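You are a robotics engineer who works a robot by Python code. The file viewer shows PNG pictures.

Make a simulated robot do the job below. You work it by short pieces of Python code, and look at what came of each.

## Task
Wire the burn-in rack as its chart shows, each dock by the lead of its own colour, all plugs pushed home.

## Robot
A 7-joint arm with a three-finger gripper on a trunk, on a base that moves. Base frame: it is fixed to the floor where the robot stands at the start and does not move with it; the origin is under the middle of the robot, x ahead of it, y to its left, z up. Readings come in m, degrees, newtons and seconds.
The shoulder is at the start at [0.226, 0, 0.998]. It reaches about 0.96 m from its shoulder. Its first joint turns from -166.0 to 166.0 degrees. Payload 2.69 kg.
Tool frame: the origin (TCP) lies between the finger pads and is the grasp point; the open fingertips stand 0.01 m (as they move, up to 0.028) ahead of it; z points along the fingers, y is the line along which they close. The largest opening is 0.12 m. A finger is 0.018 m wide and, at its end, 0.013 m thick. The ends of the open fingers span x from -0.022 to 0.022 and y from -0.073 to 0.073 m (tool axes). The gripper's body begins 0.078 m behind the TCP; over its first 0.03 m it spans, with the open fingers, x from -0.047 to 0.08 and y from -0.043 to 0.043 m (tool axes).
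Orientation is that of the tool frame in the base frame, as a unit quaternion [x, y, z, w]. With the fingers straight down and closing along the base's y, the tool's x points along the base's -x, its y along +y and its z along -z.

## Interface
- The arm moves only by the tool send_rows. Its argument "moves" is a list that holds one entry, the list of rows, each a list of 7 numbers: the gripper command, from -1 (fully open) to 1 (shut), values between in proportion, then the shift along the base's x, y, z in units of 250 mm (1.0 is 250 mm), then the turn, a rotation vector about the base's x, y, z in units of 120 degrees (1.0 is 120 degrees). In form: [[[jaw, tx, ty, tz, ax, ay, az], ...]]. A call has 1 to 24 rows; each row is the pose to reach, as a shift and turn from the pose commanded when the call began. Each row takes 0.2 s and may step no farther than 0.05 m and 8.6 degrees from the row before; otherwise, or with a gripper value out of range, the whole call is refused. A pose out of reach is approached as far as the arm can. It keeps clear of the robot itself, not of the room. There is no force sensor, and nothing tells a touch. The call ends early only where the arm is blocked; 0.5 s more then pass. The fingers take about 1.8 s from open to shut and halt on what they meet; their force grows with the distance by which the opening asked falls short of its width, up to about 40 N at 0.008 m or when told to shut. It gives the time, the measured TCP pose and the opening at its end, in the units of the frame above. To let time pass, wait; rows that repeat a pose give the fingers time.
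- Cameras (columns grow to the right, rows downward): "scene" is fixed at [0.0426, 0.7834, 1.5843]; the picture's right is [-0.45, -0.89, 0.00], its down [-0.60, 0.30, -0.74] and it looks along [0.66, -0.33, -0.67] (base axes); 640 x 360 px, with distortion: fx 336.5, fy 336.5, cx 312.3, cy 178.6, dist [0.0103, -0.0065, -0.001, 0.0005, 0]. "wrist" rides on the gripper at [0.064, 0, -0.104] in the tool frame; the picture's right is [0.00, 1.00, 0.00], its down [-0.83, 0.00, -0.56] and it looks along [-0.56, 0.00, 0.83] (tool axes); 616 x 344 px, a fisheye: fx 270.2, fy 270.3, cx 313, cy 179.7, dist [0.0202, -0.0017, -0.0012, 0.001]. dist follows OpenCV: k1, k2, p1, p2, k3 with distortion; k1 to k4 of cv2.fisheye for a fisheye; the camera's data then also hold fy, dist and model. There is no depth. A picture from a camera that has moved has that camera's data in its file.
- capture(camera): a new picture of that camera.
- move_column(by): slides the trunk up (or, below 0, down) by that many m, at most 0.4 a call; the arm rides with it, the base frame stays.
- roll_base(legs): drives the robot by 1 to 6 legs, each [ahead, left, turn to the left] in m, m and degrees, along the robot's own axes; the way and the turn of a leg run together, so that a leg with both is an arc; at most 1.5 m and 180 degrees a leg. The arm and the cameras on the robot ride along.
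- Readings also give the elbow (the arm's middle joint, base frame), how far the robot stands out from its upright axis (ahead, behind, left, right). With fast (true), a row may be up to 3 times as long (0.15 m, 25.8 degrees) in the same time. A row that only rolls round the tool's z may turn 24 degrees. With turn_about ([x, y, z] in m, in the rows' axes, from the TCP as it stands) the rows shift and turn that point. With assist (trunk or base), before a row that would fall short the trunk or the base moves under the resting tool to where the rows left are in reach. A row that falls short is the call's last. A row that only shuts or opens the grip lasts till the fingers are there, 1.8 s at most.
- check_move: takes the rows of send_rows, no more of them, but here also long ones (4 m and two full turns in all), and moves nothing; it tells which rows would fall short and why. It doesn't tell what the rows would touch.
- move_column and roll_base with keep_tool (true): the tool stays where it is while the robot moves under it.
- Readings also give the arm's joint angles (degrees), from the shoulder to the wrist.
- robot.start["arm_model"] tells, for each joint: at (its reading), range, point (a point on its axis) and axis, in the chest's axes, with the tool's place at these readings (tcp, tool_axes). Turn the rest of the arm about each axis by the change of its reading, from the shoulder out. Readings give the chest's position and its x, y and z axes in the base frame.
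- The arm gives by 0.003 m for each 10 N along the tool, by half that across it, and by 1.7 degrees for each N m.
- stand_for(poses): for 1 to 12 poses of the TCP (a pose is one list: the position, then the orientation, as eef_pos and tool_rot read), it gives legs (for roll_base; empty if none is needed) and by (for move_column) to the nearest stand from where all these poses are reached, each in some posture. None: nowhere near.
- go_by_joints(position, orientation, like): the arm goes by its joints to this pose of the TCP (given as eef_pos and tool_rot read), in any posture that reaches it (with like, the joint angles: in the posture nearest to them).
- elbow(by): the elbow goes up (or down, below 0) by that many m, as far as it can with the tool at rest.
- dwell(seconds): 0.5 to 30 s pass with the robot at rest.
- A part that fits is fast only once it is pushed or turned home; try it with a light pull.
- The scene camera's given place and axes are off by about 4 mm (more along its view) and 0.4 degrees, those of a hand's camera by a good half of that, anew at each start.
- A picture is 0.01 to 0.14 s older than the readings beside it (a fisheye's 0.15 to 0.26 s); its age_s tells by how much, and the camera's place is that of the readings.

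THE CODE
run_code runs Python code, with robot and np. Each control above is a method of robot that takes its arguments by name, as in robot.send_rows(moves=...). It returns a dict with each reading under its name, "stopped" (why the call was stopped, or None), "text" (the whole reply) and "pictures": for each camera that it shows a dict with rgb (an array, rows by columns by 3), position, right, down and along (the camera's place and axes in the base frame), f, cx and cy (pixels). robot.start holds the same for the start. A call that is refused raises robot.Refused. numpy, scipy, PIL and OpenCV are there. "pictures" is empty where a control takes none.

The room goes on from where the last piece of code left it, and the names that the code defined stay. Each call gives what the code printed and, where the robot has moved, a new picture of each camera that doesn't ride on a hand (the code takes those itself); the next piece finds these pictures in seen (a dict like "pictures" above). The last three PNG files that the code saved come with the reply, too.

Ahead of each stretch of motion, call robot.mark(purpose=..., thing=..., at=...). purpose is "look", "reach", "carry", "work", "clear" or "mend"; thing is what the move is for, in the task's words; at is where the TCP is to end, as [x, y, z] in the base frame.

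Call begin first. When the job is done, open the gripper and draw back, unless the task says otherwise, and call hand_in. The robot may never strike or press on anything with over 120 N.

Request:
begin()

```text
The code runs in /workdir/runs/start0.
time: 0.0
eef_pos: [0.4143, 0.2458, 1.1479]
tool_rot: [0.0, 1.0, 0.0, 0.0]
gripper_width: 0.1202
joint angles: [15.4, 121.5, -47.1, 105.0, -43.5, 115.2, -66.7]
elbow: [0.5154, -0.052, 1.2083]
trunk travel left (down, up): [-0.575, 0.038]
robot x, y, heading: [0.0029, -0.002, 0.1]
stands out: [0.593, 0.306, 0.327, 0.306]
chest position: [0.1261, 0.0002, 0.9987]
chest axes: [[1.0, 0.0, 0.0], [0.0, 1.0, 0.0], [0.0, 0.0, 1.0]]
at 0 s; pictures: scene
```

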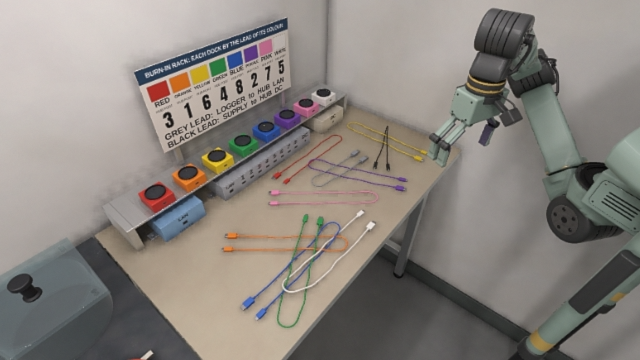

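```python
import cv2, json
from PIL import Image
s=robot.start
print({k:(v if k!='pictures' else list(v)) for k,v in s.items()})
p=robot.capture(camera='scene'); print(p.keys())
pc=p['pictures']['scene']; print({k:v for k,v in pc.items() if k!='rgb'})
im=pc['rgb']
Image.fromarray(im).resize((1920,1080),Image.LANCZOS).save('scene.png')
w=robot.capture(camera='wrist')['pictures']['wrist']; print({k:v for k,v in w.items() if k!='rgb'})
Image.fromarray(w['rgb']).resize((1232,688),Image.LANCZOS).save('wrist.png')
```

```text
{'stopped': None, 'text': 'time: 0.0\neef_pos: [0.4143, 0.2458, 1.1479]\ntool_rot: [0.0, 1.0, 0.0, 0.0]\ngripper_width: 0.1202\njoint angles: [15.4, 121.5, -47.1, 105.0, -43.5, 115.2, -66.7]\nelbow: [0.5154, -0.052, 1.2083]\ntrunk travel left (down, up): [-0.575, 0.038]\nrobot x, y, heading: [0.0029, -0.002, 0.1]\nstands out: [0.593, 0.306, 0.327, 0.306]\nchest position: [0.1261, 0.0002, 0.9987]\nchest axes: [[1.0, 0.0, 0.0], [0.0, 1.0, 0.0], [0.0, 0.0, 1.0]]', 'time': 0.0, 'eef_pos': [0.4143, 0.2458, 1.1479], 'tool_rot': [0.0, 1.0, 0.0, 0.0], 'gripper_width': 0.1202, 'joint angles': [15.4, 121.5, -47.1, 105.0, -43.5, 115.2, -66.7], 'elbow': [0.5154, -0.052, 1.2083], 'trunk travel left (down, up)': [-0.575, 0.038], 'robot x, y, heading': [0.0029, -0.002, 0.1], 'stands out': [0.593, 0.306, 0.327, 0.306], 'chest position': [0.1261, 0.0002, 0.9987], 'chest axes': [[1.0, 0.0, 0.0], [0.0, 1.0, 0.0], [0.0, 0.0, 1.0]], 'pictures': ['scene', 'wrist'], 'arm_model': {'at': [15.39, 121.55, -47.09, 105.01, -43.54, 115.16, -66.74], 'range': [[-164.0, 164.0], [-66.0, 124.0], [-147.0, 147.0], [2.0, 147.0], [-164.0, 164.0], [-115.0, 115.0], [-172.0, 172.0]], 'point': [[0.1, 0.0, 0.1], [0.1, 0.0, 0.0], [0.1887, -0.0244, 0.0565], [0.3905, -0.0532, 0.2088], [0.3761, 0.0423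, 0.2809], [0.2887, 0.2459, 0.3849], [0.2887, 0.2459, 0.3149]], 'axis': [[0.0, 0.0, -1.0], [-0.2653, -0.9642, 0.0], [0.8217, -0.2261, 0.5232], [-0.5501, -0.5548, 0.6242], [-0.3569, 0.8319, 0.425], [-0.9188, -0.3946, 0.0008], [-0.0007, -0.0006, -1.0]], 'slides': [False, False, False, False, False, False, False], 'tcp': [0.2885, 0.2458, 0.1495], 'tool_axes': [[-1.0, 0.0003, 0.0007], [0.0003, 1.0, -0.0006], [-0.0007, -0.0006, -1.0]]}}
dict_keys(['stopped', 'text', 'taken', 'pictures'])
{'position': array([0.0426, 0.7834, 1.5843]), 'right': array([-0.4521, -0.892 ,  0.    ]), 'down': array([-0.5999,  0.3041, -0.74  ]), 'along': array([ 0.6601, -0.3346, -0.6726]), 'f': 336.5, 'cx': 312.3, 'cy': 178.6, 'fy': 336.5, 'dist': array([ 0.0103, -0.0065, -0.001 ,  0.0005,  0.    ]), 'model': 'radial', 'age_s': 0.03}
{'position': array([0.35  , 0.2456, 1.2505]), 'right': array([-3.3e-03,  1.0e+00, -1.0e-04]), 'down': array([0.8325, 0.0028, 0.554 ]), 'along': array([ 0.554 ,  0.0017, -0.8325]), 'f': 270.2, 'cx': 313.0, 'cy': 179.7, 'fy': 270.3, 'dist': array([ 0.0202, -0.0017, -0.0012,  0.001 ]), 'model': 'fisheye', 'age_s': 0.217}
at 0 s; pictures: scene.png, wrist.png
```

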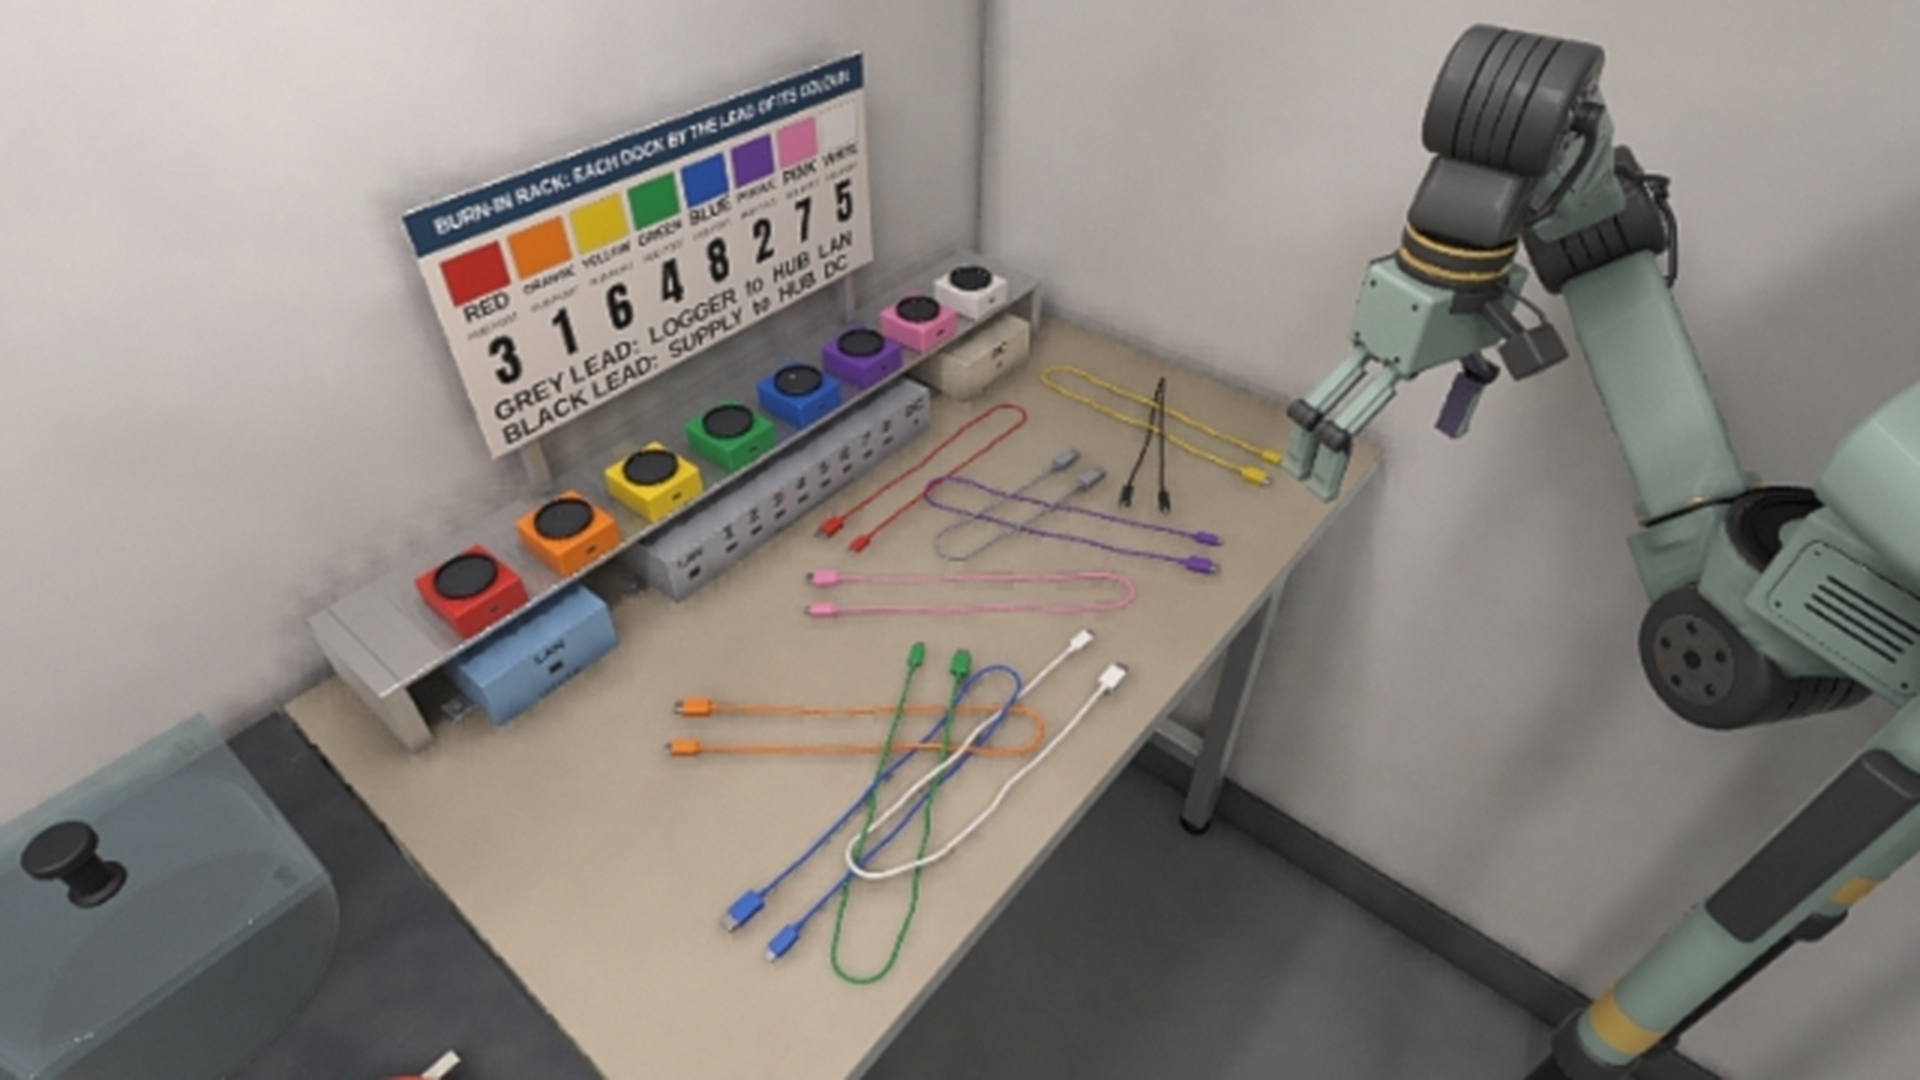

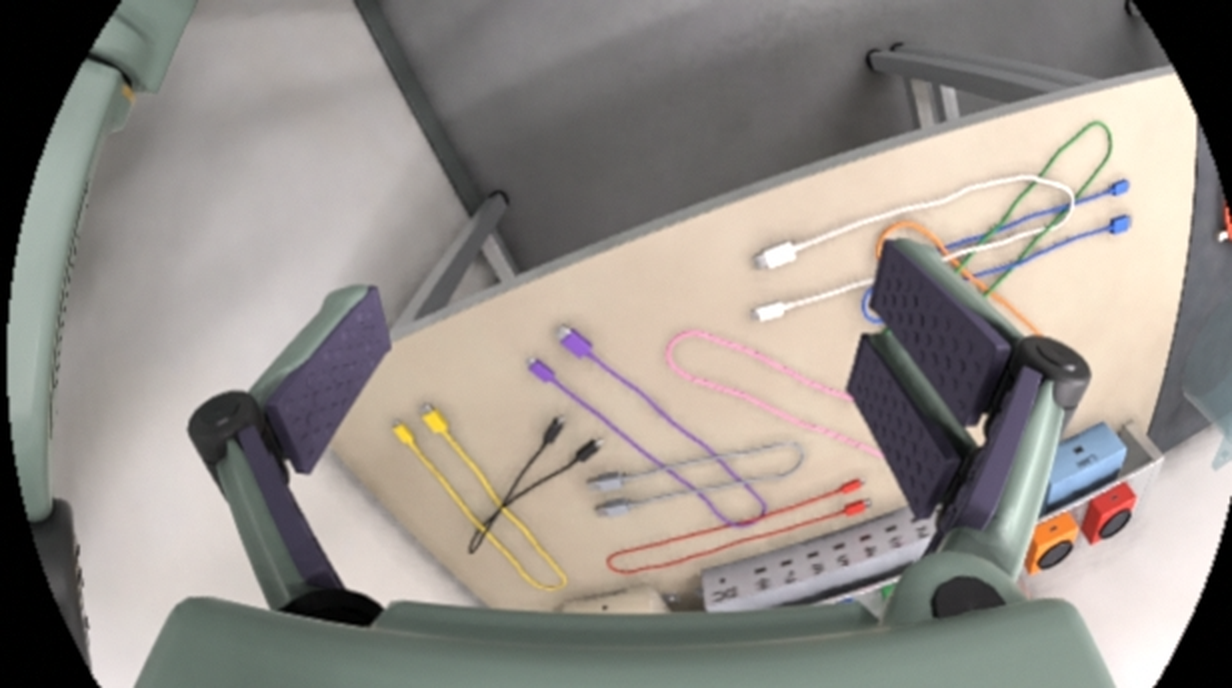

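```python
lib = r'''
import numpy as np, cv2
from PIL import Image, ImageDraw
from scipy.spatial.transform import Rotation as Rot
def camR(c): return np.array([c['right'],c['down'],c['along']],float).T
def Kof(c): return np.array([[c['f'],0,c['cx']],[0,c.get('fy',c['f']),c['cy']],[0,0,1.]])
def ray(c,uv):
    uv=np.array(uv,float).reshape(-1,1,2)
    if c['model']=='fisheye':
        x=(uv[:,0,0]-c['cx'])/c['f']; y=(uv[:,0,1]-c['cy'])/c['fy']
        td=np.hypot(x,y); t=td.copy(); k=c['dist']
        for _ in range(20):
            t=td/(1+k[0]*t**2+k[1]*t**4+k[2]*t**6+k[3]*t**8)
        s=np.sin(t)/np.maximum(td,1e-12)
        d=np.stack([x*s,y*s,np.cos(t)],1)
    else:
        n=cv2.undistortPoints(uv,Kof(c),np.array(c['dist'],float))[:,0]
        d=np.c_[n,np.ones(len(n))]; d/=np.linalg.norm(d,axis=1)[:,None]
    return d@camR(c).T
def proj(c,P):
    P=np.array(P,float).reshape(-1,3); Q=(P-np.array(c['position']))@camR(c)
    if c['model']=='fisheye':
        r=np.hypot(Q[:,0],Q[:,1]); t=np.arctan2(r,Q[:,2]); k=c['dist']
        td=t*(1+k[0]*t**2+k[1]*t**4+k[2]*t**6+k[3]*t**8); s=td/np.maximum(r,1e-12)
        return np.stack([c['cx']+c['f']*Q[:,0]*s,c['cy']+c['fy']*Q[:,1]*s],1)
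    return cv2.projectPoints(Q,np.zeros(3),np.zeros(3),Kof(c),np.array(c['dist'],float))[0][:,0]
def onplane(c,uv,p0,n):
    d=ray(c,uv); o=np.array(c['position'],float); n=np.array(n,float)
    t=((np.array(p0)-o)@n)/(d@n); return o+d*t[:,None]
def onz(c,uv,z): return onplane(c,uv,[0,0,z],[0,0,1])
def tri(obs):
    A=np.zeros((3,3)); b=np.zeros(3)
    for c,uv in obs:
        d=ray(c,uv)[0]; M=np.eye(3)-np.outer(d,d); A+=M; b+=M@np.array(c['position'])
    P=np.linalg.solve(A,b)
    return P,[np.round(proj(c,P)[0]-np.array(uv),1) for c,uv in obs]
def crop(c,x0,y0,x1,y1,s,name,pts=None,grid=10):
    im=Image.fromarray(c['rgb']).crop((x0,y0,x1,y1)).resize((int((x1-x0)*s),int((y1-y0)*s)),Image.BICUBIC)
    d=ImageDraw.Draw(im)
    if grid:
        for x in range((x0//grid+1)*grid,x1,grid):
            X=(x-x0+.5)*s; d.line([(X,0),(X,8)],fill=(255,0,0)); d.text((X-8,9),str(x),fill=(255,0,0))
        for y in range((y0//grid+1)*grid,y1,grid):
            Y=(y-y0+.5)*s; d.line([(0,Y),(8,Y)],fill=(255,0,0)); d.text((10,Y-5),str(y),fill=(255,0,0))
    if pts is not None:
        for u,v in pts:
            X=(u-x0+.5)*s;Y=(v-y0+.5)*s; d.line([(X-4,Y),(X+4,Y)],fill=(0,255,255)); d.line([(X,Y-4),(X,Y+4)],fill=(0,255,255))
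    im.save(name); return im
def rectify(c,o,ex,ey,w,h,res):
    """picture of plane o+ex*a+ey*b, a in 0..w (right), b in 0..h (down)"""
    nx=int(round(w/res)); ny=int(round(h/res))
    a,b=np.meshgrid((np.arange(nx)+.5)*res,(np.arange(ny)+.5)*res)
    P=np.array(o)+a[...,None]*np.array(ex)+b[...,None]*np.array(ey)
    uv=proj(c,P.reshape(-1,3)).reshape(ny,nx,2).astype(np.float32)
    return cv2.remap(c['rgb'],uv[...,0],uv[...,1],cv2.INTER_CUBIC)
'''
open('lib.py','w').write(lib); exec(lib)
S0=pc; W0=w
crop(S0,100,80,350,260,6,'a.png')
crop(S0,210,110,450,240,7,'b.png')
crop(W0,180,110,600,320,4,'c.png',grid=20)
```

```text
at 0 s; pictures: a.png, b.png, c.png
```

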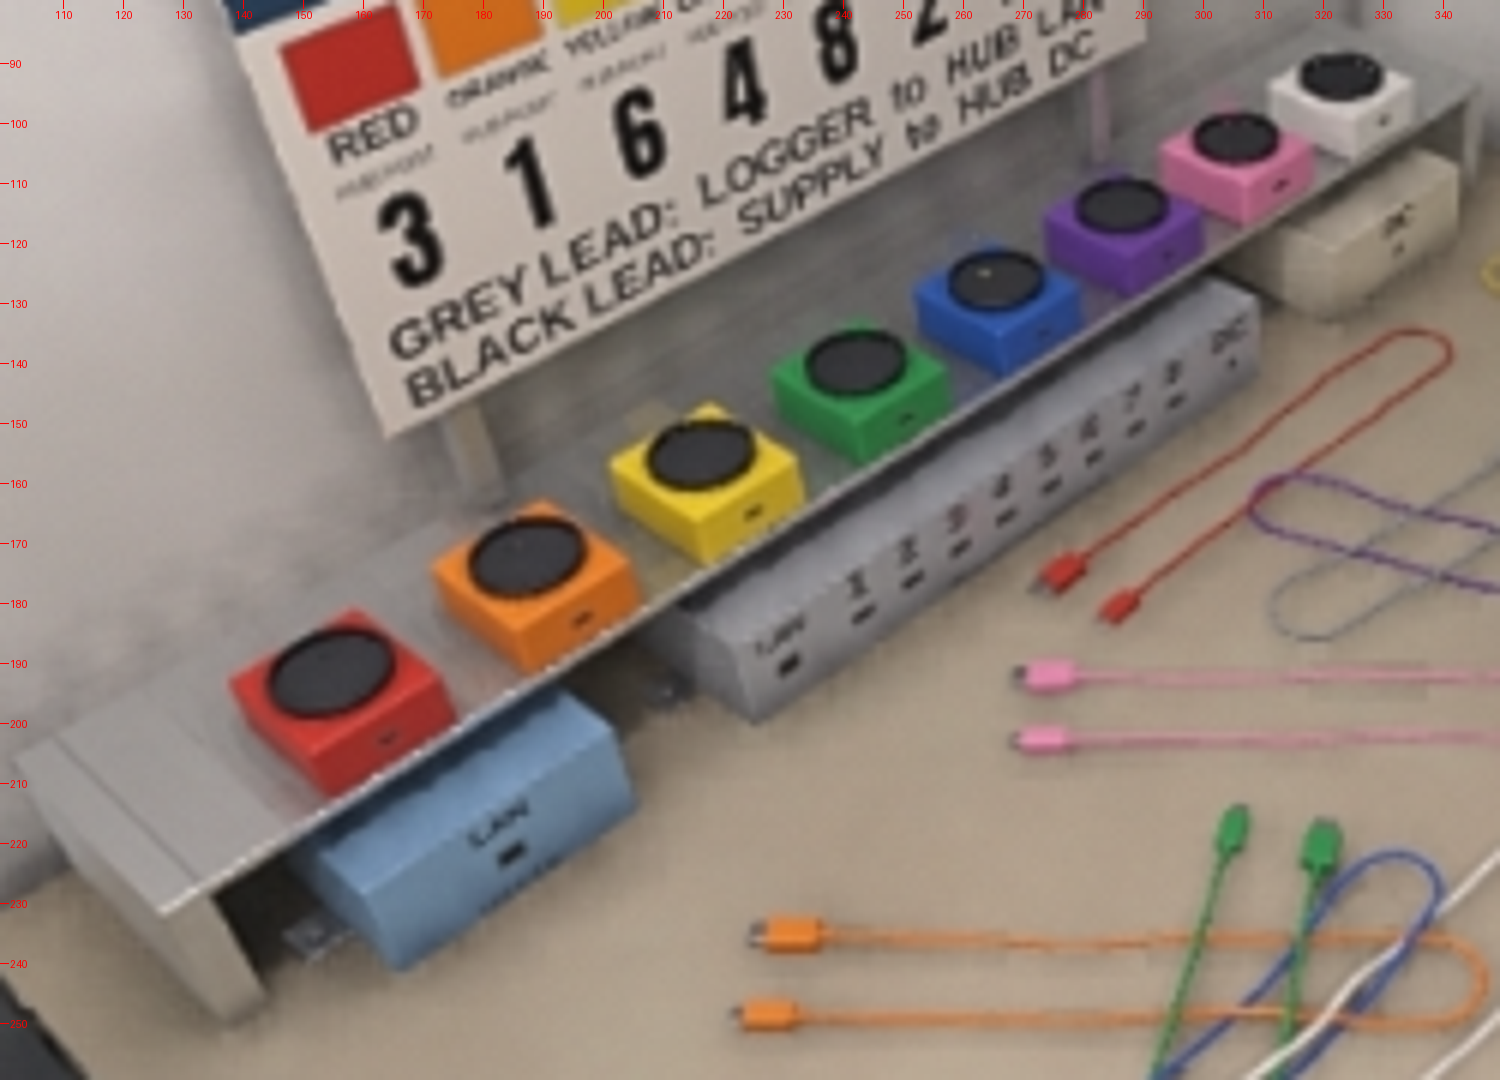

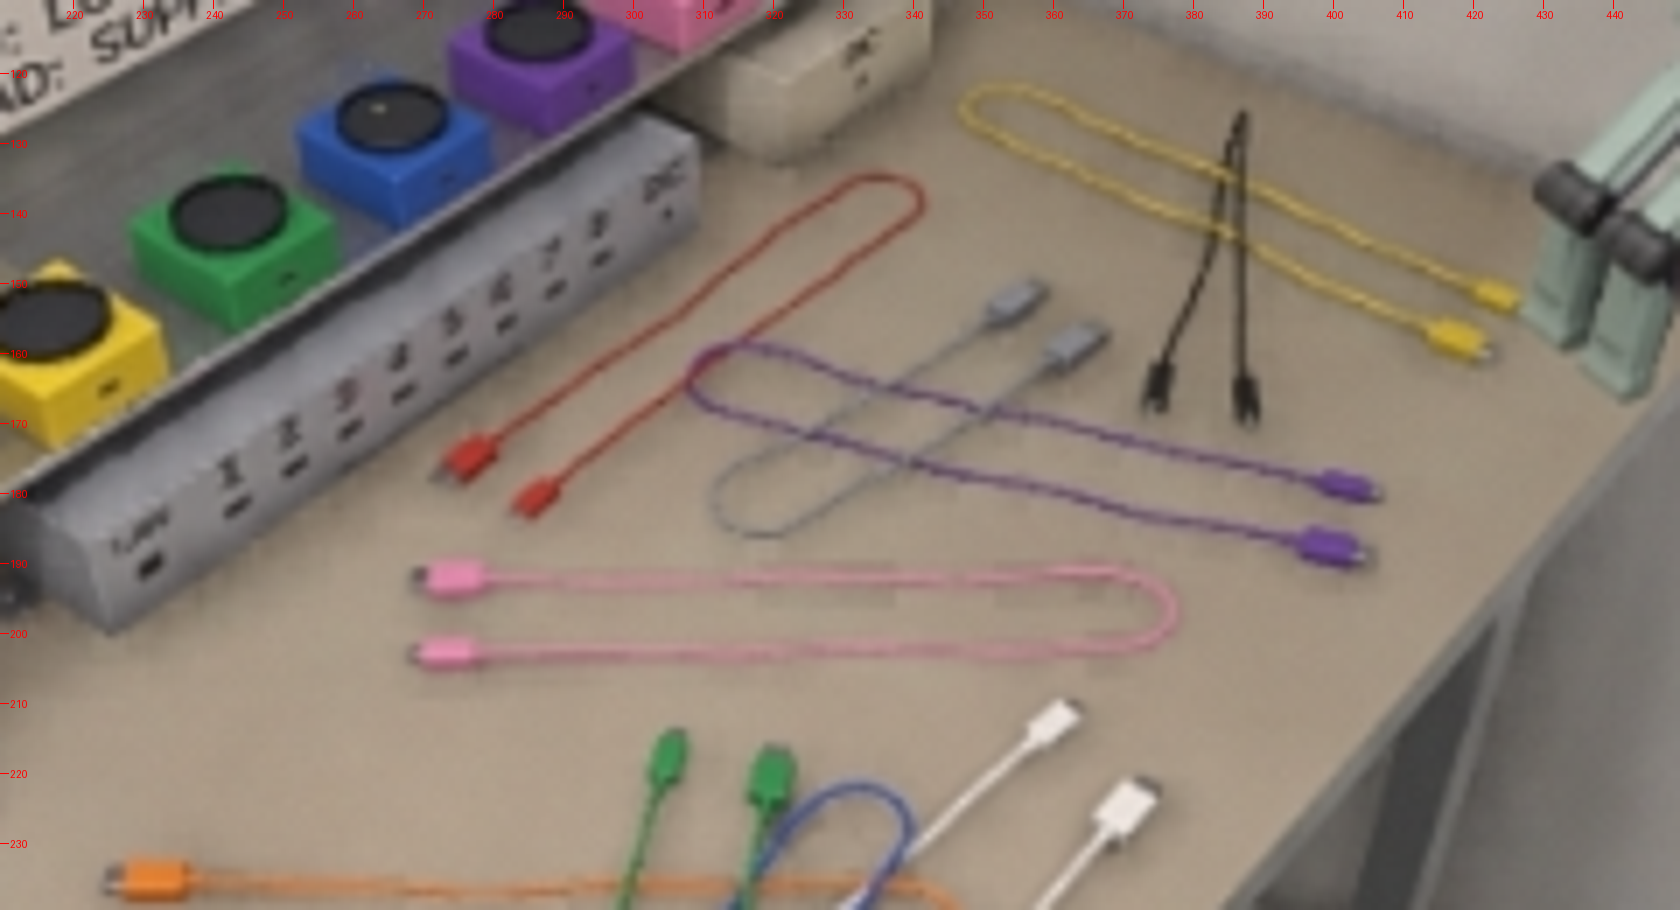

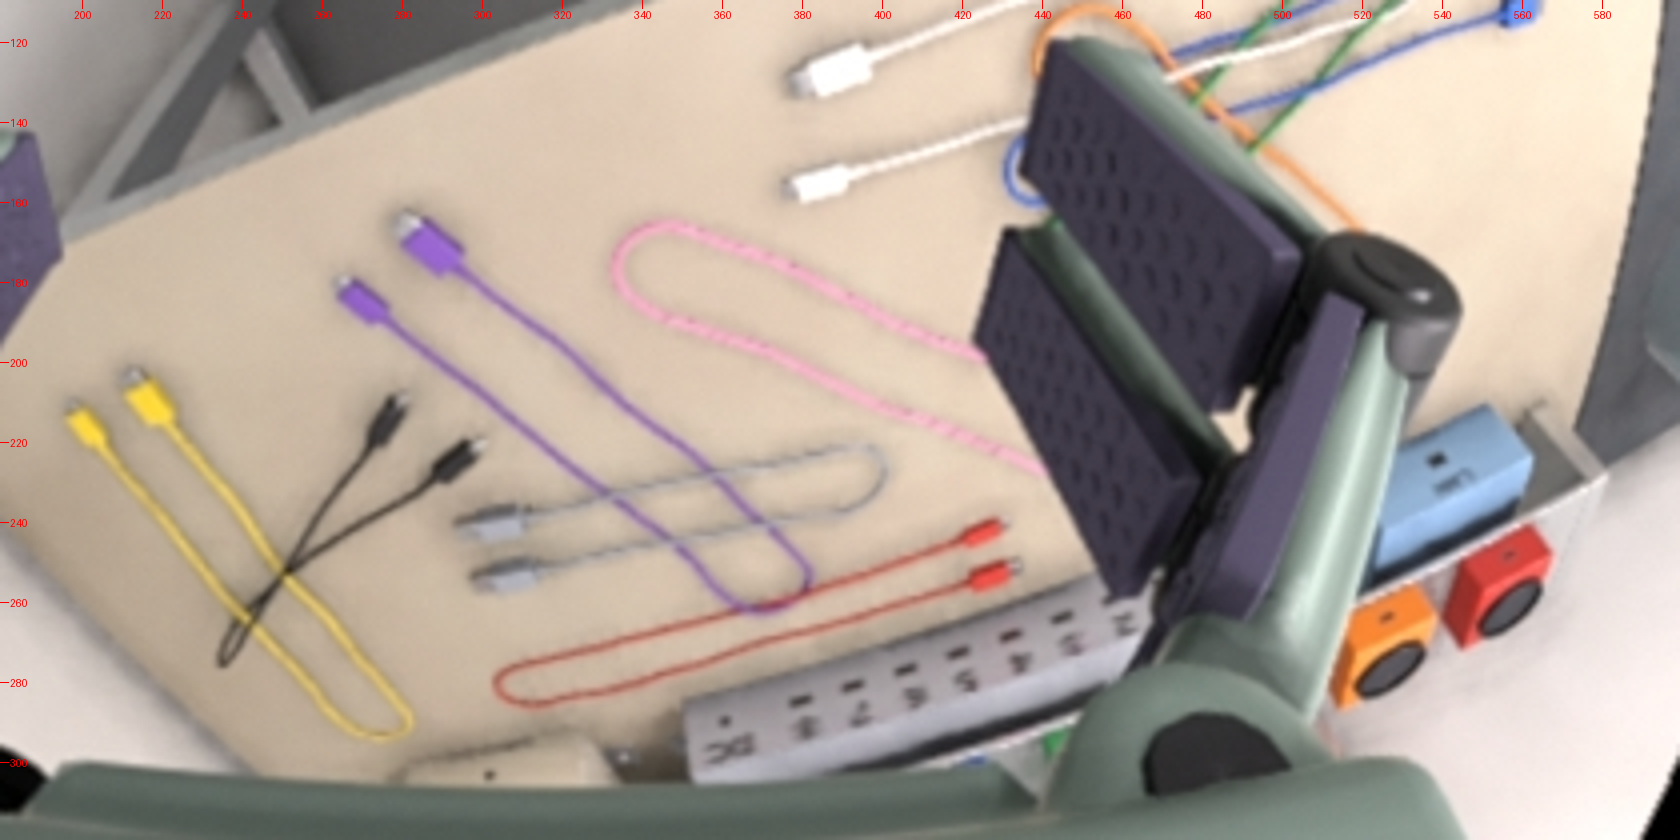

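```python
fa=lambda X,Y:(100+X/6-.5,80+Y/6-.5)
fb=lambda X,Y:(210+X/7-.5,110+Y/7-.5)
fc=lambda X,Y:(180+X/4-.5,110+Y/4-.5)
cor={'hDC':(fb(668,214),fc(725,721)),'h8':(fb(601,258),fc(801,700)),'h7':(fb(555,291),fc(853,685)),'h6':(fb(506,324),fc(906,669)),'h5':(fb(456,357),fc(959,653)),'h4':(fb(404,394),fc(1011,635)),'h3':(fb(350,430),fc(1063,617)),
'sDC':(fb(862,81),fc(489,775)),'lLAN':(fa(512,854),fc(1437,460)),'dred':(fa(388,740),fc(1508,555)),'dor':(fa(583,619),fc(1387,617)),
'redA':(fb(470,459),fc(990,576)),'redC':(fb(536,498),fc(981,533)),'puA':(fb(1332,549),fc(432,247)),'puC':(fb(1348,486),fc(363,301)),'yA':(fb(1457,339),fc(150,403)),'yC':(fb(1497,297),fc(87,428)),
'wA':(fb(1126,809),fc(838,72)),'wC':(fb(1054,722),fc(820,184)),'g1':(fb(1013,303),fc(511,574)),'g2':(fb(1073,346),fc(496,521)),'k1':(fb(1158,383),fc(455,461)),'k2':(fb(1245,397),fc(386,424))}
M0={}
for k,(a,b) in cor.items():
    P,e=tri([(S0,a),(W0,b)]); M0[k]=P; print(k,P.round(4),e)
```

```text
hDC [0.9252 0.3654 0.88  ] [array([0. , 0.4]), array([-0.2,  0.6])]
h8 [0.9075 0.4109 0.8791] [array([0.1, 0.5]), array([-0.2,  0.7])]
h7 [0.8944 0.4416 0.8787] [array([0. , 0.4]), array([-0.1,  0.6])]
h6 [0.8816 0.473  0.8784] [array([0.1, 0.4]), array([-0.1,  0.6])]
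h5 [0.8684 0.5042 0.8791] [array([0.1, 0.4]), array([-0.1,  0.6])]
h4 [0.8555 0.5355 0.8782] [array([0.1, 0.4]), array([-0.1,  0.5])]
h3 [0.8423 0.5669 0.8784] [array([0.1, 0.4]), array([-0.1,  0.6])]
sDC [0.9878 0.2174 0.8802] [array([-0.1,  0.4]), array([-0.3,  0.6])]
lLAN [0.7351 0.8222 0.8774] [array([0.2, 0.5]), array([0. , 0.5])]
dred [0.7557 0.8532 0.9479] [array([0.1, 0.5]), array([-0. ,  0.5])]
dor [0.7935 0.7607 0.9492] [array([0.1, 0.5]), array([-0. ,  0.5])]
redA [0.8226 0.5177 0.8569] [array([0.1, 0.3]), array([-0.1,  0.4])]
redC [0.7849 0.5007 0.8561] [array([0.1, 0.3]), array([-0.1,  0.5])]
puA [0.5905 0.2029 0.8628] [array([-0.1, -0.1]), array([-0.2, -0.2])]
puC [0.6195 0.171  0.8628] [array([0. , 0.1]), array([-0.1,  0.3])]
yA [0.6793 0.0592 0.8647] [array([-0.1,  0.1]), array([-0.2,  0.2])]
yC [0.6953 0.0214 0.8664] [array([-0.1,  0.1]), array([-0.3,  0.1])]
wA [0.5092 0.3665 0.8607] [array([-0.1, -0.1]), array([-0.1, -0.2])]
wC [0.5612 0.3662 0.8597] [array([0. , 0.1]), array([-0. ,  0.1])]
g1 [0.8031 0.2341 0.8611] [array([0.1, 0.5]), array([-0.2,  0.8])]
g2 [0.76   0.2269 0.8621] [array([0.1, 0.5]), array([-0.2,  0.8])]
k1 [0.7159 0.2078 0.864 ] [array([0.2, 0.6]), array([-0.1,  1. ])]
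k2 [0.6912 0.1756 0.8631] [array([0. , 0.2]), array([-0.1,  0.4])]
at 0 s; pictures: none, as the robot has not moved
```

```python
hp=np.array([M0[k] for k in ['hDC','h8','h7','h6','h5','h4','h3']])
d=np.linalg.svd(hp-hp.mean(0))[2][0]; print(d, np.degrees(np.arctan2(-d[0]*np.sign(d[1]),abs(d[1]))))
TH=np.radians(22.5); ea=np.array([np.cos(TH),np.sin(TH),0]); eb=np.array([-np.sin(TH),np.cos(TH),0]); ez=np.array([0,0,1.])
RK=np.array([ea,eb,ez]).T
def toR(P): return np.array(P)@RK
def frR(Q): return np.array(Q)@RK.T
for k,P in M0.items(): print(k,toR(P).round(4))
def topmap(c,name,a0=0.5,a1=1.15,b0=-0.4,b1=0.75,z=0.858,res=0.0007,g=0.05):
    img=rectify(c,frR([a1,b1,z]),-eb,-ea,b1-b0,a1-a0,res)
    im=Image.fromarray(img); d=ImageDraw.Draw(im)
    for b in np.arange(np.ceil(b0/g)*g,b1,g):
        X=(b1-b)/res; d.line([(X,0),(X,10)],fill=(255,0,0)); d.text((X-10,12),'%.3f'%b,fill=(255,0,0))
        for a in np.arange(np.ceil(a0/g)*g,a1,g):
            Y=(a1-a)/res; d.ellipse([X-1,Y-1,X+1,Y+1],fill=(0,120,255))
    for a in np.arange(np.ceil(a0/g)*g,a1,g):
        Y=(a1-a)/res; d.line([(0,Y),(10,Y)],fill=(255,0,0)); d.text((12,Y-5),'%.3f'%a,fill=(255,0,0))
    if name: im.save(name)
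    return im
topmap(S0,'a.png'); topmap(W0,'b.png')
print(toR([0.226,0,0.998]))
```

```text
[-0.38189963  0.92418006 -0.00662398] 22.451919535240958
hDC [ 0.9946 -0.0165  0.88  ]
h8 [0.9957 0.0323 0.8791]
h7 [0.9954 0.0657 0.8787]
h6 [0.9955 0.0996 0.8784]
h5 [0.9952 0.1335 0.8791]
h4 [0.9953 0.1674 0.8782]
h3 [0.9951 0.2014 0.8784]
sDC [ 0.9958 -0.1771  0.8802]
lLAN [0.9938 0.4783 0.8774]
dred [1.0247 0.499  0.9479]
dor [1.0242 0.3991 0.9492]
redA [0.9581 0.1635 0.8569]
redC [0.9168 0.1622 0.8561]
puA [ 0.6232 -0.0385  0.8628]
puC [ 0.6378 -0.0791  0.8628]
yA [ 0.6502 -0.2053  0.8647]
yC [ 0.6506 -0.2463  0.8664]
wA [0.6107 0.1437 0.8607]
wC [0.6586 0.1236 0.8597]
g1 [ 0.8316 -0.091   0.8611]
g2 [ 0.7889 -0.0812  0.8621]
k1 [ 0.7409 -0.082   0.864 ]
k2 [ 0.7058 -0.1023  0.8631]
[ 0.20879677 -0.08648646  0.998     ]
at 0 s; pictures: a.png, b.png
```

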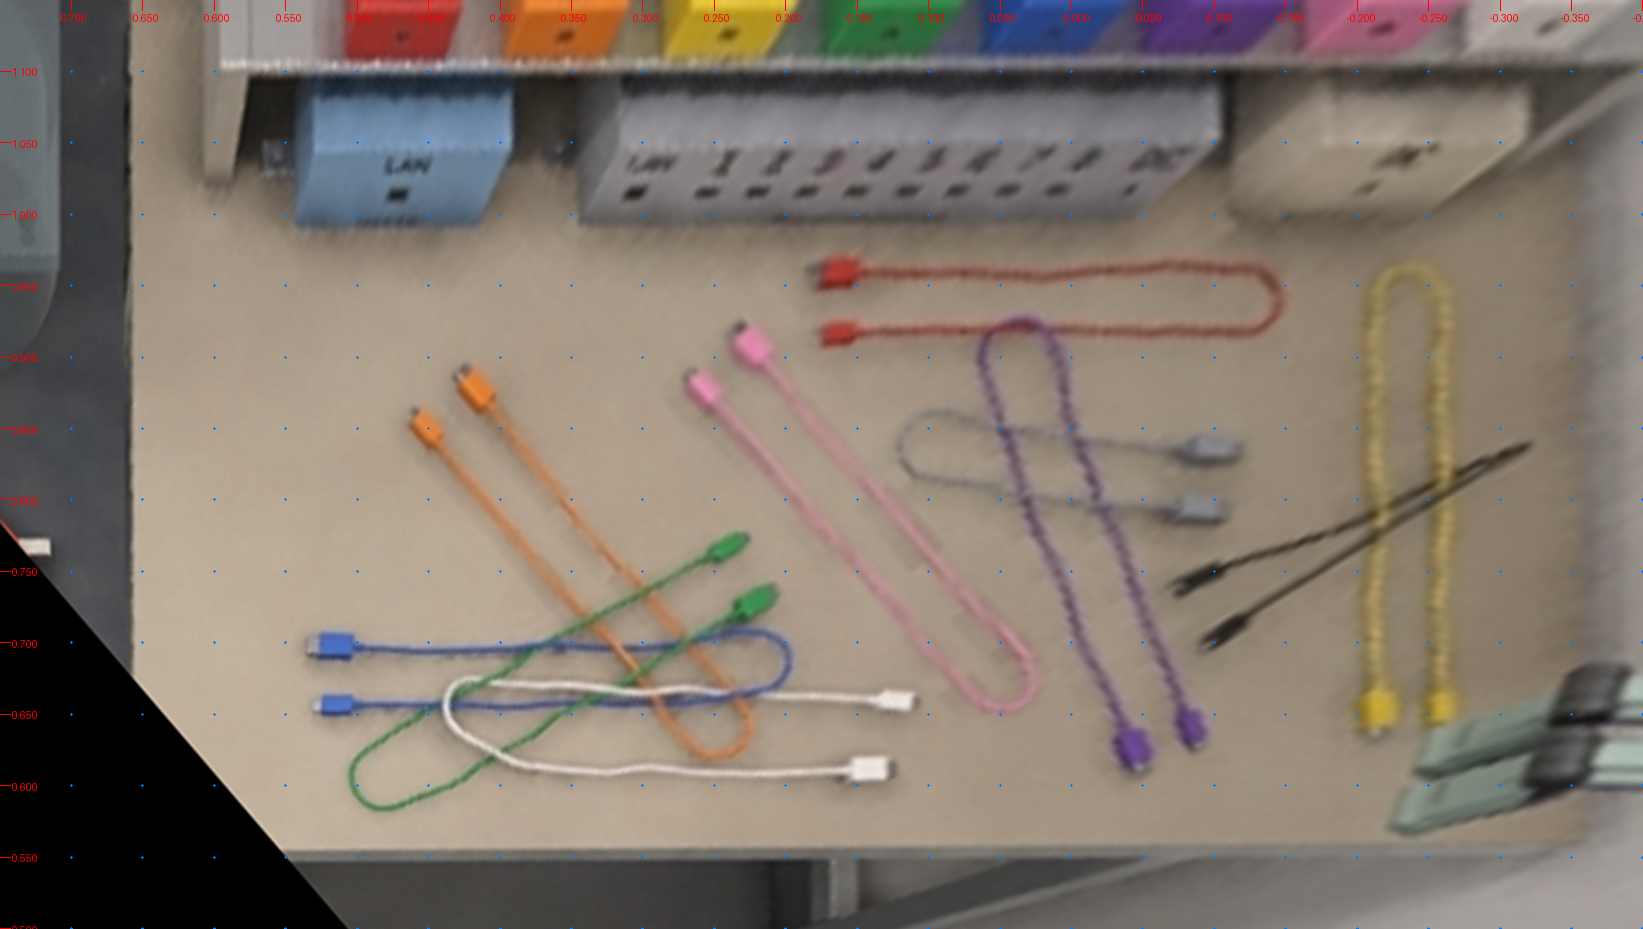

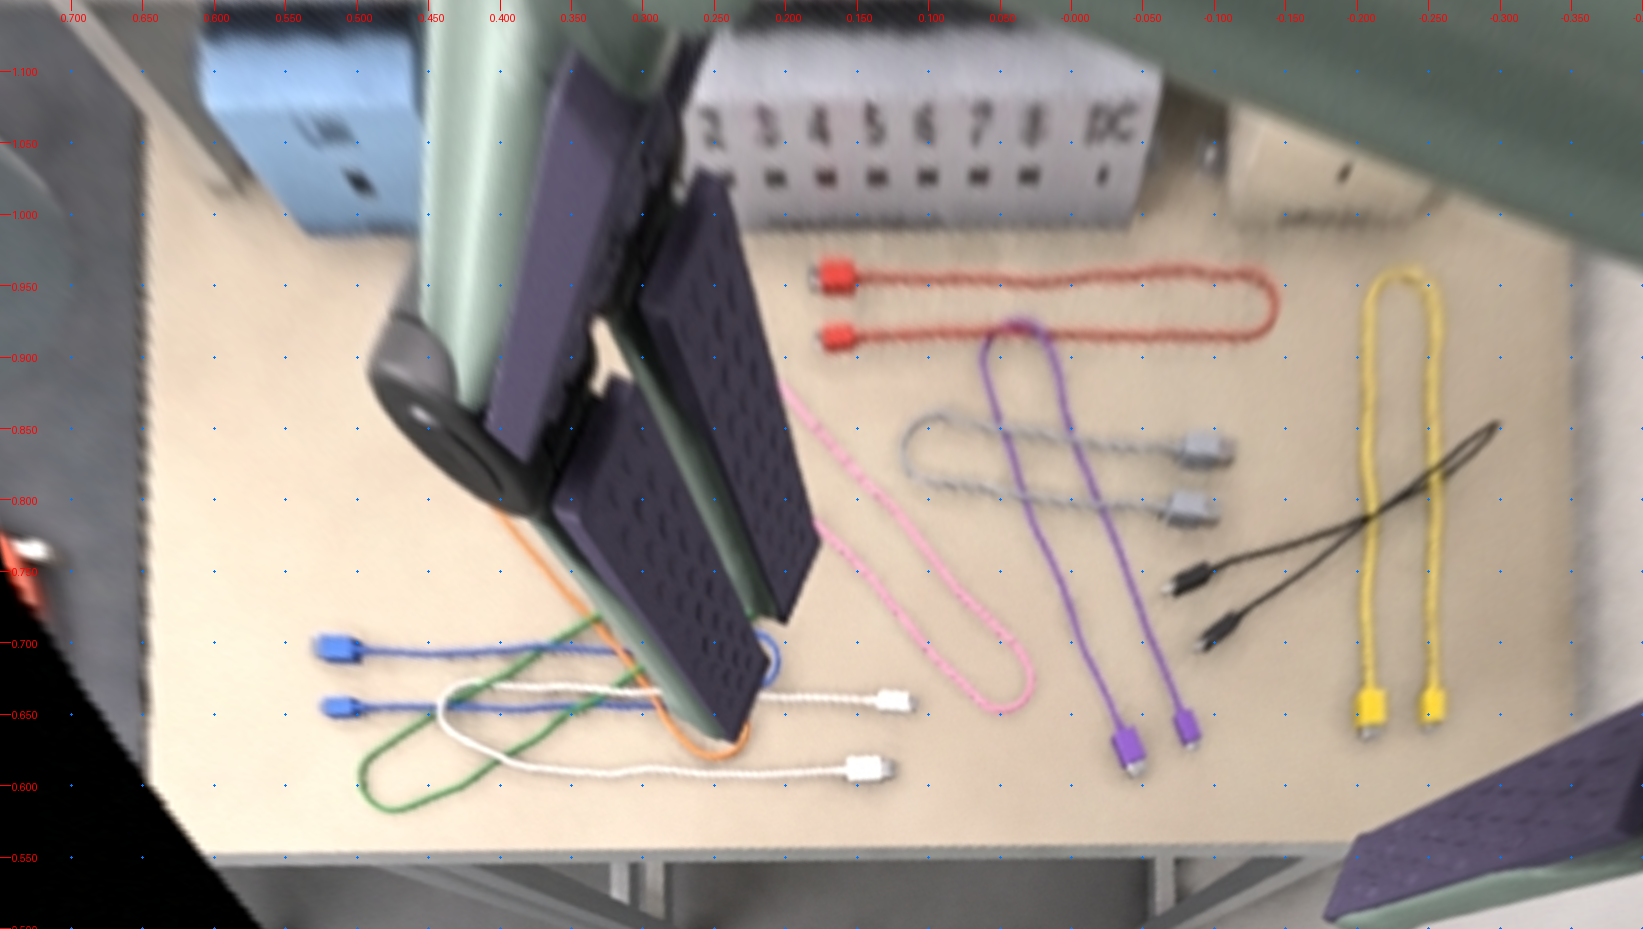

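```python
def Rtool(psi,pitch=0,roll=0):
    # psi: heading of the plug in the rack frame (deg); pitch>0: nose up (fingers lean forward)
    return Rot.from_euler('z',np.degrees(TH)+psi,degrees=True)*Rot.from_euler('y',-pitch,degrees=True)*Rot.from_euler('x',roll,degrees=True)*Rot.from_quat([0,1,0,0])
def pose(a,b,z,psi=0): return list(frR([a,b,z]))+list(Rtool(psi).as_quat())
picks={'redA':(0.958,0.155,90),'yA':(0.665,-0.21,180),'yC':(0.665,-0.253,180),'bA':(0.697,0.503,90),'bC':(0.656,0.50,90),'puA':(0.635,-0.037,-160),'puC':(0.65,-0.078,-160),'wA':(0.612,0.153,-90),'wC':(0.659,0.134,-90),'g':(0.835,-0.083,-95),'k':(0.745,-0.095,110),'oA':(0.87,0.41,38),'gA':(0.725,0.23,-60)}
tg=[pose(1.0,0.5,0.975),pose(1.0,-0.2,0.975),pose(0.972,0.478,0.903),pose(0.972,-0.177,0.903)]
r=robot.stand_for(poses=tg); print(r['text'])
r=robot.stand_for(poses=tg+[pose(picks[k][0],picks[k][1],0.885,picks[k][2]) for k in ['yA','yC','bC','puA','wA','wC','redA','gA']]); print(r['text'])
am=robot.start['arm_model']
q0=np.radians(am['at']); AX=np.array(am['axis']); AX/=np.linalg.norm(AX,axis=1)[:,None]; PT=np.array(am['point']); RG=np.radians(am['range'])
def fk(q,full=False):
    R=np.eye(3); t=np.zeros(3); pts=[]; axs=[]
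    for i in range(7):
        pts.append(R@PT[i]+t); axs.append(R@AX[i])
        Ri=Rot.from_rotvec(AX[i]*(q[i]-q0[i])).as_matrix()
        t=R@(PT[i]-Ri@PT[i])+t; R=R@Ri
    p=R@np.array(am['tcp'])+t; Rt=R@np.array(am['tool_axes']).T
    return (p,Rt,np.array(pts),np.array(axs)) if full else (p,Rt)
print(fk(np.zeros(7),True))
```

```text
legs: [[0.3, 0.3, 0.0], [0.0, 0.0, 15.0]]
by: 0.0
legs: None
by: None
(array([ 9.97662383e-02, -1.92770566e-05, -9.55352774e-01]), array([[-1.00000028e+00, -1.41328122e-04,  2.81282000e-05],
       [-1.41752862e-04,  1.00000020e+00, -1.69564059e-04],
       [-2.79241602e-05, -1.69357999e-04, -1.00000041e+00]]), array([[ 1.00000000e-01,  0.00000000e+00,  1.00000000e-01],
       [ 1.00000000e-01,  0.00000000e+00,  0.00000000e+00],
       [ 1.00012786e-01,  5.63109560e-06, -1.07959714e-01],
       [ 1.35210823e-01, -2.53664033e-05, -3.59969768e-01],
       [ 9.98579924e-02,  2.75434686e-05, -4.75192138e-01],
       [ 9.98630998e-02, -4.01593512e-05, -7.19952664e-01],
       [ 9.98458055e-02,  9.56601770e-06, -7.89952645e-01]]), array([[ 0.00000000e+00,  0.00000000e+00, -1.00000000e+00],
       [ 1.00155788e-04, -9.99999995e-01,  0.00000000e+00],
       [-6.52454937e-05, -8.61603510e-06, -9.99999998e-01],
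       [ 1.06393217e-04, -9.99999994e-01,  4.05929592e-06],
       [-7.00234708e-05, -8.16329104e-05, -9.99999994e-01],
       [ 1.31455985e-04, -9.99999987e-01,  8.96438514e-05],
       [ 2.81281880e-05, -1.69563987e-04, -9.99999985e-01]]))
at 0 s; pictures: scene
```

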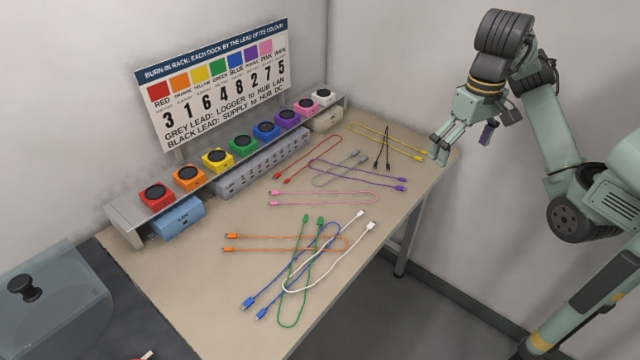

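```python
# wall / baseboard
print('floor line wrist',toR(onz(W0,[(385/2,0),(470/2,180/2)],0)).round(3))
print('floor line scene',toR(onz(S0,[(1240/3,838/3),(1540/3,1030/3)],0)).round(3))
print('corner',toR(onplane(S0,[(985/3,10/3),(978/3,240/3)],frR([0,-0.38,0]),eb)).round(3))
for aa in (1.1,1.13,1.16): print('chart',aa,toR(onplane(S0,[(404/3,214/3),(494/3,458/3),(863/3,52/3),(873/3,262/3),(545/3,485/3)],frR([aa,0,0]),ea)).round(3).tolist())
cur_p=np.array(robot.start['eef_pos']); cur_R=Rot.from_quat(robot.start['tool_rot'])
def row(j,p,R,p0,R0): return [float(j)]+list((np.array(p)-p0)/0.25)+list((R*R0.inv()).as_rotvec(degrees=True)/120)
sh=np.array([0.226,0,0])
for d in (0.2,0.24,0.28,0.32):
  for az in (-40,0,40):
    p=sh+np.array([d*np.cos(np.radians(az)),d*np.sin(np.radians(az)),0.885])
    R=Rtool(-90)
    rows=[row(0,[p[0],p[1],1.0],R,cur_p,cur_R),row(0,p,R,cur_p,cur_R)]
    print(d,az,robot.check_move(moves=[rows])['text'][:300].replace('\n',' | '))
for d in (0.64,0.66,0.68,0.70):
    p=sh+np.array([d,0,0.99]); R=Rtool(-22.5)
    print(d,robot.check_move(moves=[[row(0,p,R,cur_p,cur_R)]])['text'][:300].replace('\n',' | '))
```

```text
floor line wrist [[ 0.082 -0.356  0.   ]
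 [ 0.567 -0.373  0.   ]]
floor line scene [[ 0.558 -0.363  0.   ]
 [ 0.058 -0.365  0.   ]]
corner [[ 1.193 -0.38   1.218]
 [ 1.193 -0.38   0.912]]
chart 1.1 [[1.1, 0.423, 1.258], [1.1, 0.424, 1.032], [1.1, -0.065, 1.259], [1.1, -0.066, 1.03], [1.1, 0.388, 0.978]]
chart 1.13 [[1.13, 0.412, 1.245], [1.13, 0.413, 1.01], [1.13, -0.096, 1.246], [1.13, -0.096, 1.008], [1.13, 0.376, 0.955]]
chart 1.16 [[1.16, 0.401, 1.232], [1.16, 0.402, 0.988], [1.16, -0.126, 1.233], [1.16, -0.127, 0.987], [1.16, 0.363, 0.931]]
0.2 -40 would fall short: row 2 (row 2: joint 4 at its end (1 is at the shoulder); short by 0.063 m and 0.0 degrees; the last pose is in reach with the trunk moved by -0.1 m; with assist the robot looks for a place from which the rows are in reach)
0.2 0 would fall short: row 2 (row 2: joint 4 at its end (1 is at the shoulder); short by 0.064 m and 0.0 degrees; the last pose is in reach with the trunk moved by -0.1 m; with assist the robot looks for a place from which the rows are in reach)
0.2 40 would fall short: row 2 (row 2: joint 4 at its end (1 is at the shoulder); short by 0.064 m and 0.0 degrees; the last pose is in reach with the trunk moved by -0.1 m; with assist the robot looks for a place from which the rows are in reach)
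0.24 -40 would fall short: row 2 (row 2: joint 4 at its end (1 is at the shoulder); short by 0.005 m and 0.0 degrees; the last pose is in reach with the trunk moved by -0.05 m; with assist the robot looks for a place from which the rows are in reach)
0.24 0 every row is in reach
0.24 40 would fall short: row 2 (row 2: joint 4 at its end (1 is at the shoulder); short by 0.007 m and 0.0 degrees; the last pose is in reach with the trunk moved by -0.05 m; with assist the robot looks for a place from which the rows are in reach)
0.28 -40 every row is in reach
0.28 0 every row is in reach
0.28 40 every row is in reach
0.32 -40 every row is in reach
0.32 0 every row is in reach
0.32 40 every row is in reach
0.64 every row is in reach
0.66 every row is in reach
0.68 every row is in reach
0.7 would fall short: row 1 (row 1: joint 7 at its end (1 is at the shoulder); short by 0.017 m and 0.0 degrees; no clear posture reaches the last pose from here; it does with the base 0.1 m ahead and 0.0 to the left; it does with the tool turned by [21.0, -21.0, 0.0] degrees about the base axes; with a
at 0 s; pictures: scene
```

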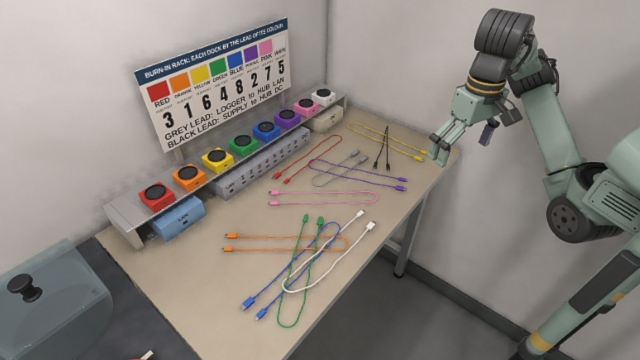

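```python
ST={'r':robot.start}
PICS={'S0':S0,'W0':W0}
def show(r):
    p=toR(r['eef_pos']); R=Rot.from_quat(r['tool_rot'])
    e=(Rot.from_euler('z',-TH)*R*Rot.from_quat([0,1,0,0]).inv()).as_euler('ZYX',degrees=True)
    print('t %.1f'%r['time'],'tcp',p.round(4),'ypr',e.round(2),'w',r['gripper_width'],'q',r['joint angles'],'elb',toR(r['elbow']).round(3),'stop',r['stopped'])
def base_leg(a,b,hd):
    x,y,h=ST['r']['robot x, y, heading']; T=frR([a,b,0]); th=np.radians(np.degrees(TH)+hd-h)
    d=Rot.from_euler('z',-np.radians(h)-th/2).apply([T[0]-x,T[1]-y,0])/np.sinc(th/2/np.pi)
    return [float(d[0]),float(d[1]),float(np.degrees(th))]
leg=base_leg(0.212,0.17,0); print(leg)
robot.mark(purpose='reach',thing='pink lead, hub plug',at=[float(v) for v in frR([0.623,0.418,1.148])])
r=robot.roll_base(legs=[leg]); ST['r']=r; print(r['text']); show(r)
def wcap(name=None):
    c=robot.capture(camera='wrist')['pictures']['wrist']; c['eef']=np.array(ST['r']['eef_pos']); c['rot']=np.array(ST['r']['tool_rot']); c['w']=ST['r']['gripper_width']
    if name: PICS[name]=c
    return c
def big(c,name,s=2.5): crop(c,0,0,c['rgb'].shape[1],c['rgb'].shape[0],s,name,grid=20)
W1=wcap('W1'); big(W1,'a.png'); topmap(W1,'b.png')
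```

```text
[0.1735941933951808, 0.21181591411512615, 22.4]
time: 2.4
eef_pos: [0.4184, 0.6334, 1.1474]
tool_rot: [-0.197, 0.98, 0.0, 0.0]
gripper_width: 0.1202
joint angles: [15.4, 121.6, -47.1, 105.0, -43.5, 115.2, -66.7]
elbow: [0.6266, 0.397, 1.2074]
trunk travel left (down, up): [-0.575, 0.038]
robot x, y, heading: [0.1266, 0.2456, 22.5]
stands out: [0.593, 0.306, 0.327, 0.306]
chest position: [0.2459, 0.2955, 0.9994]
chest axes: [[0.9226, 0.3858, 0.0003], [-0.3858, 0.9226, 0.0003], [-0.0001, -0.0004, 1.0]]
t 2.4 tcp [0.6289 0.4251 1.1474] ypr [0.23 0.   0.  ] w 0.1202 q [15.4, 121.6, -47.1, 105.0, -43.5, 115.2, -66.7] elb [0.731 0.127 1.207] stop None
at 2 s; pictures: scene, a.png, b.png
```

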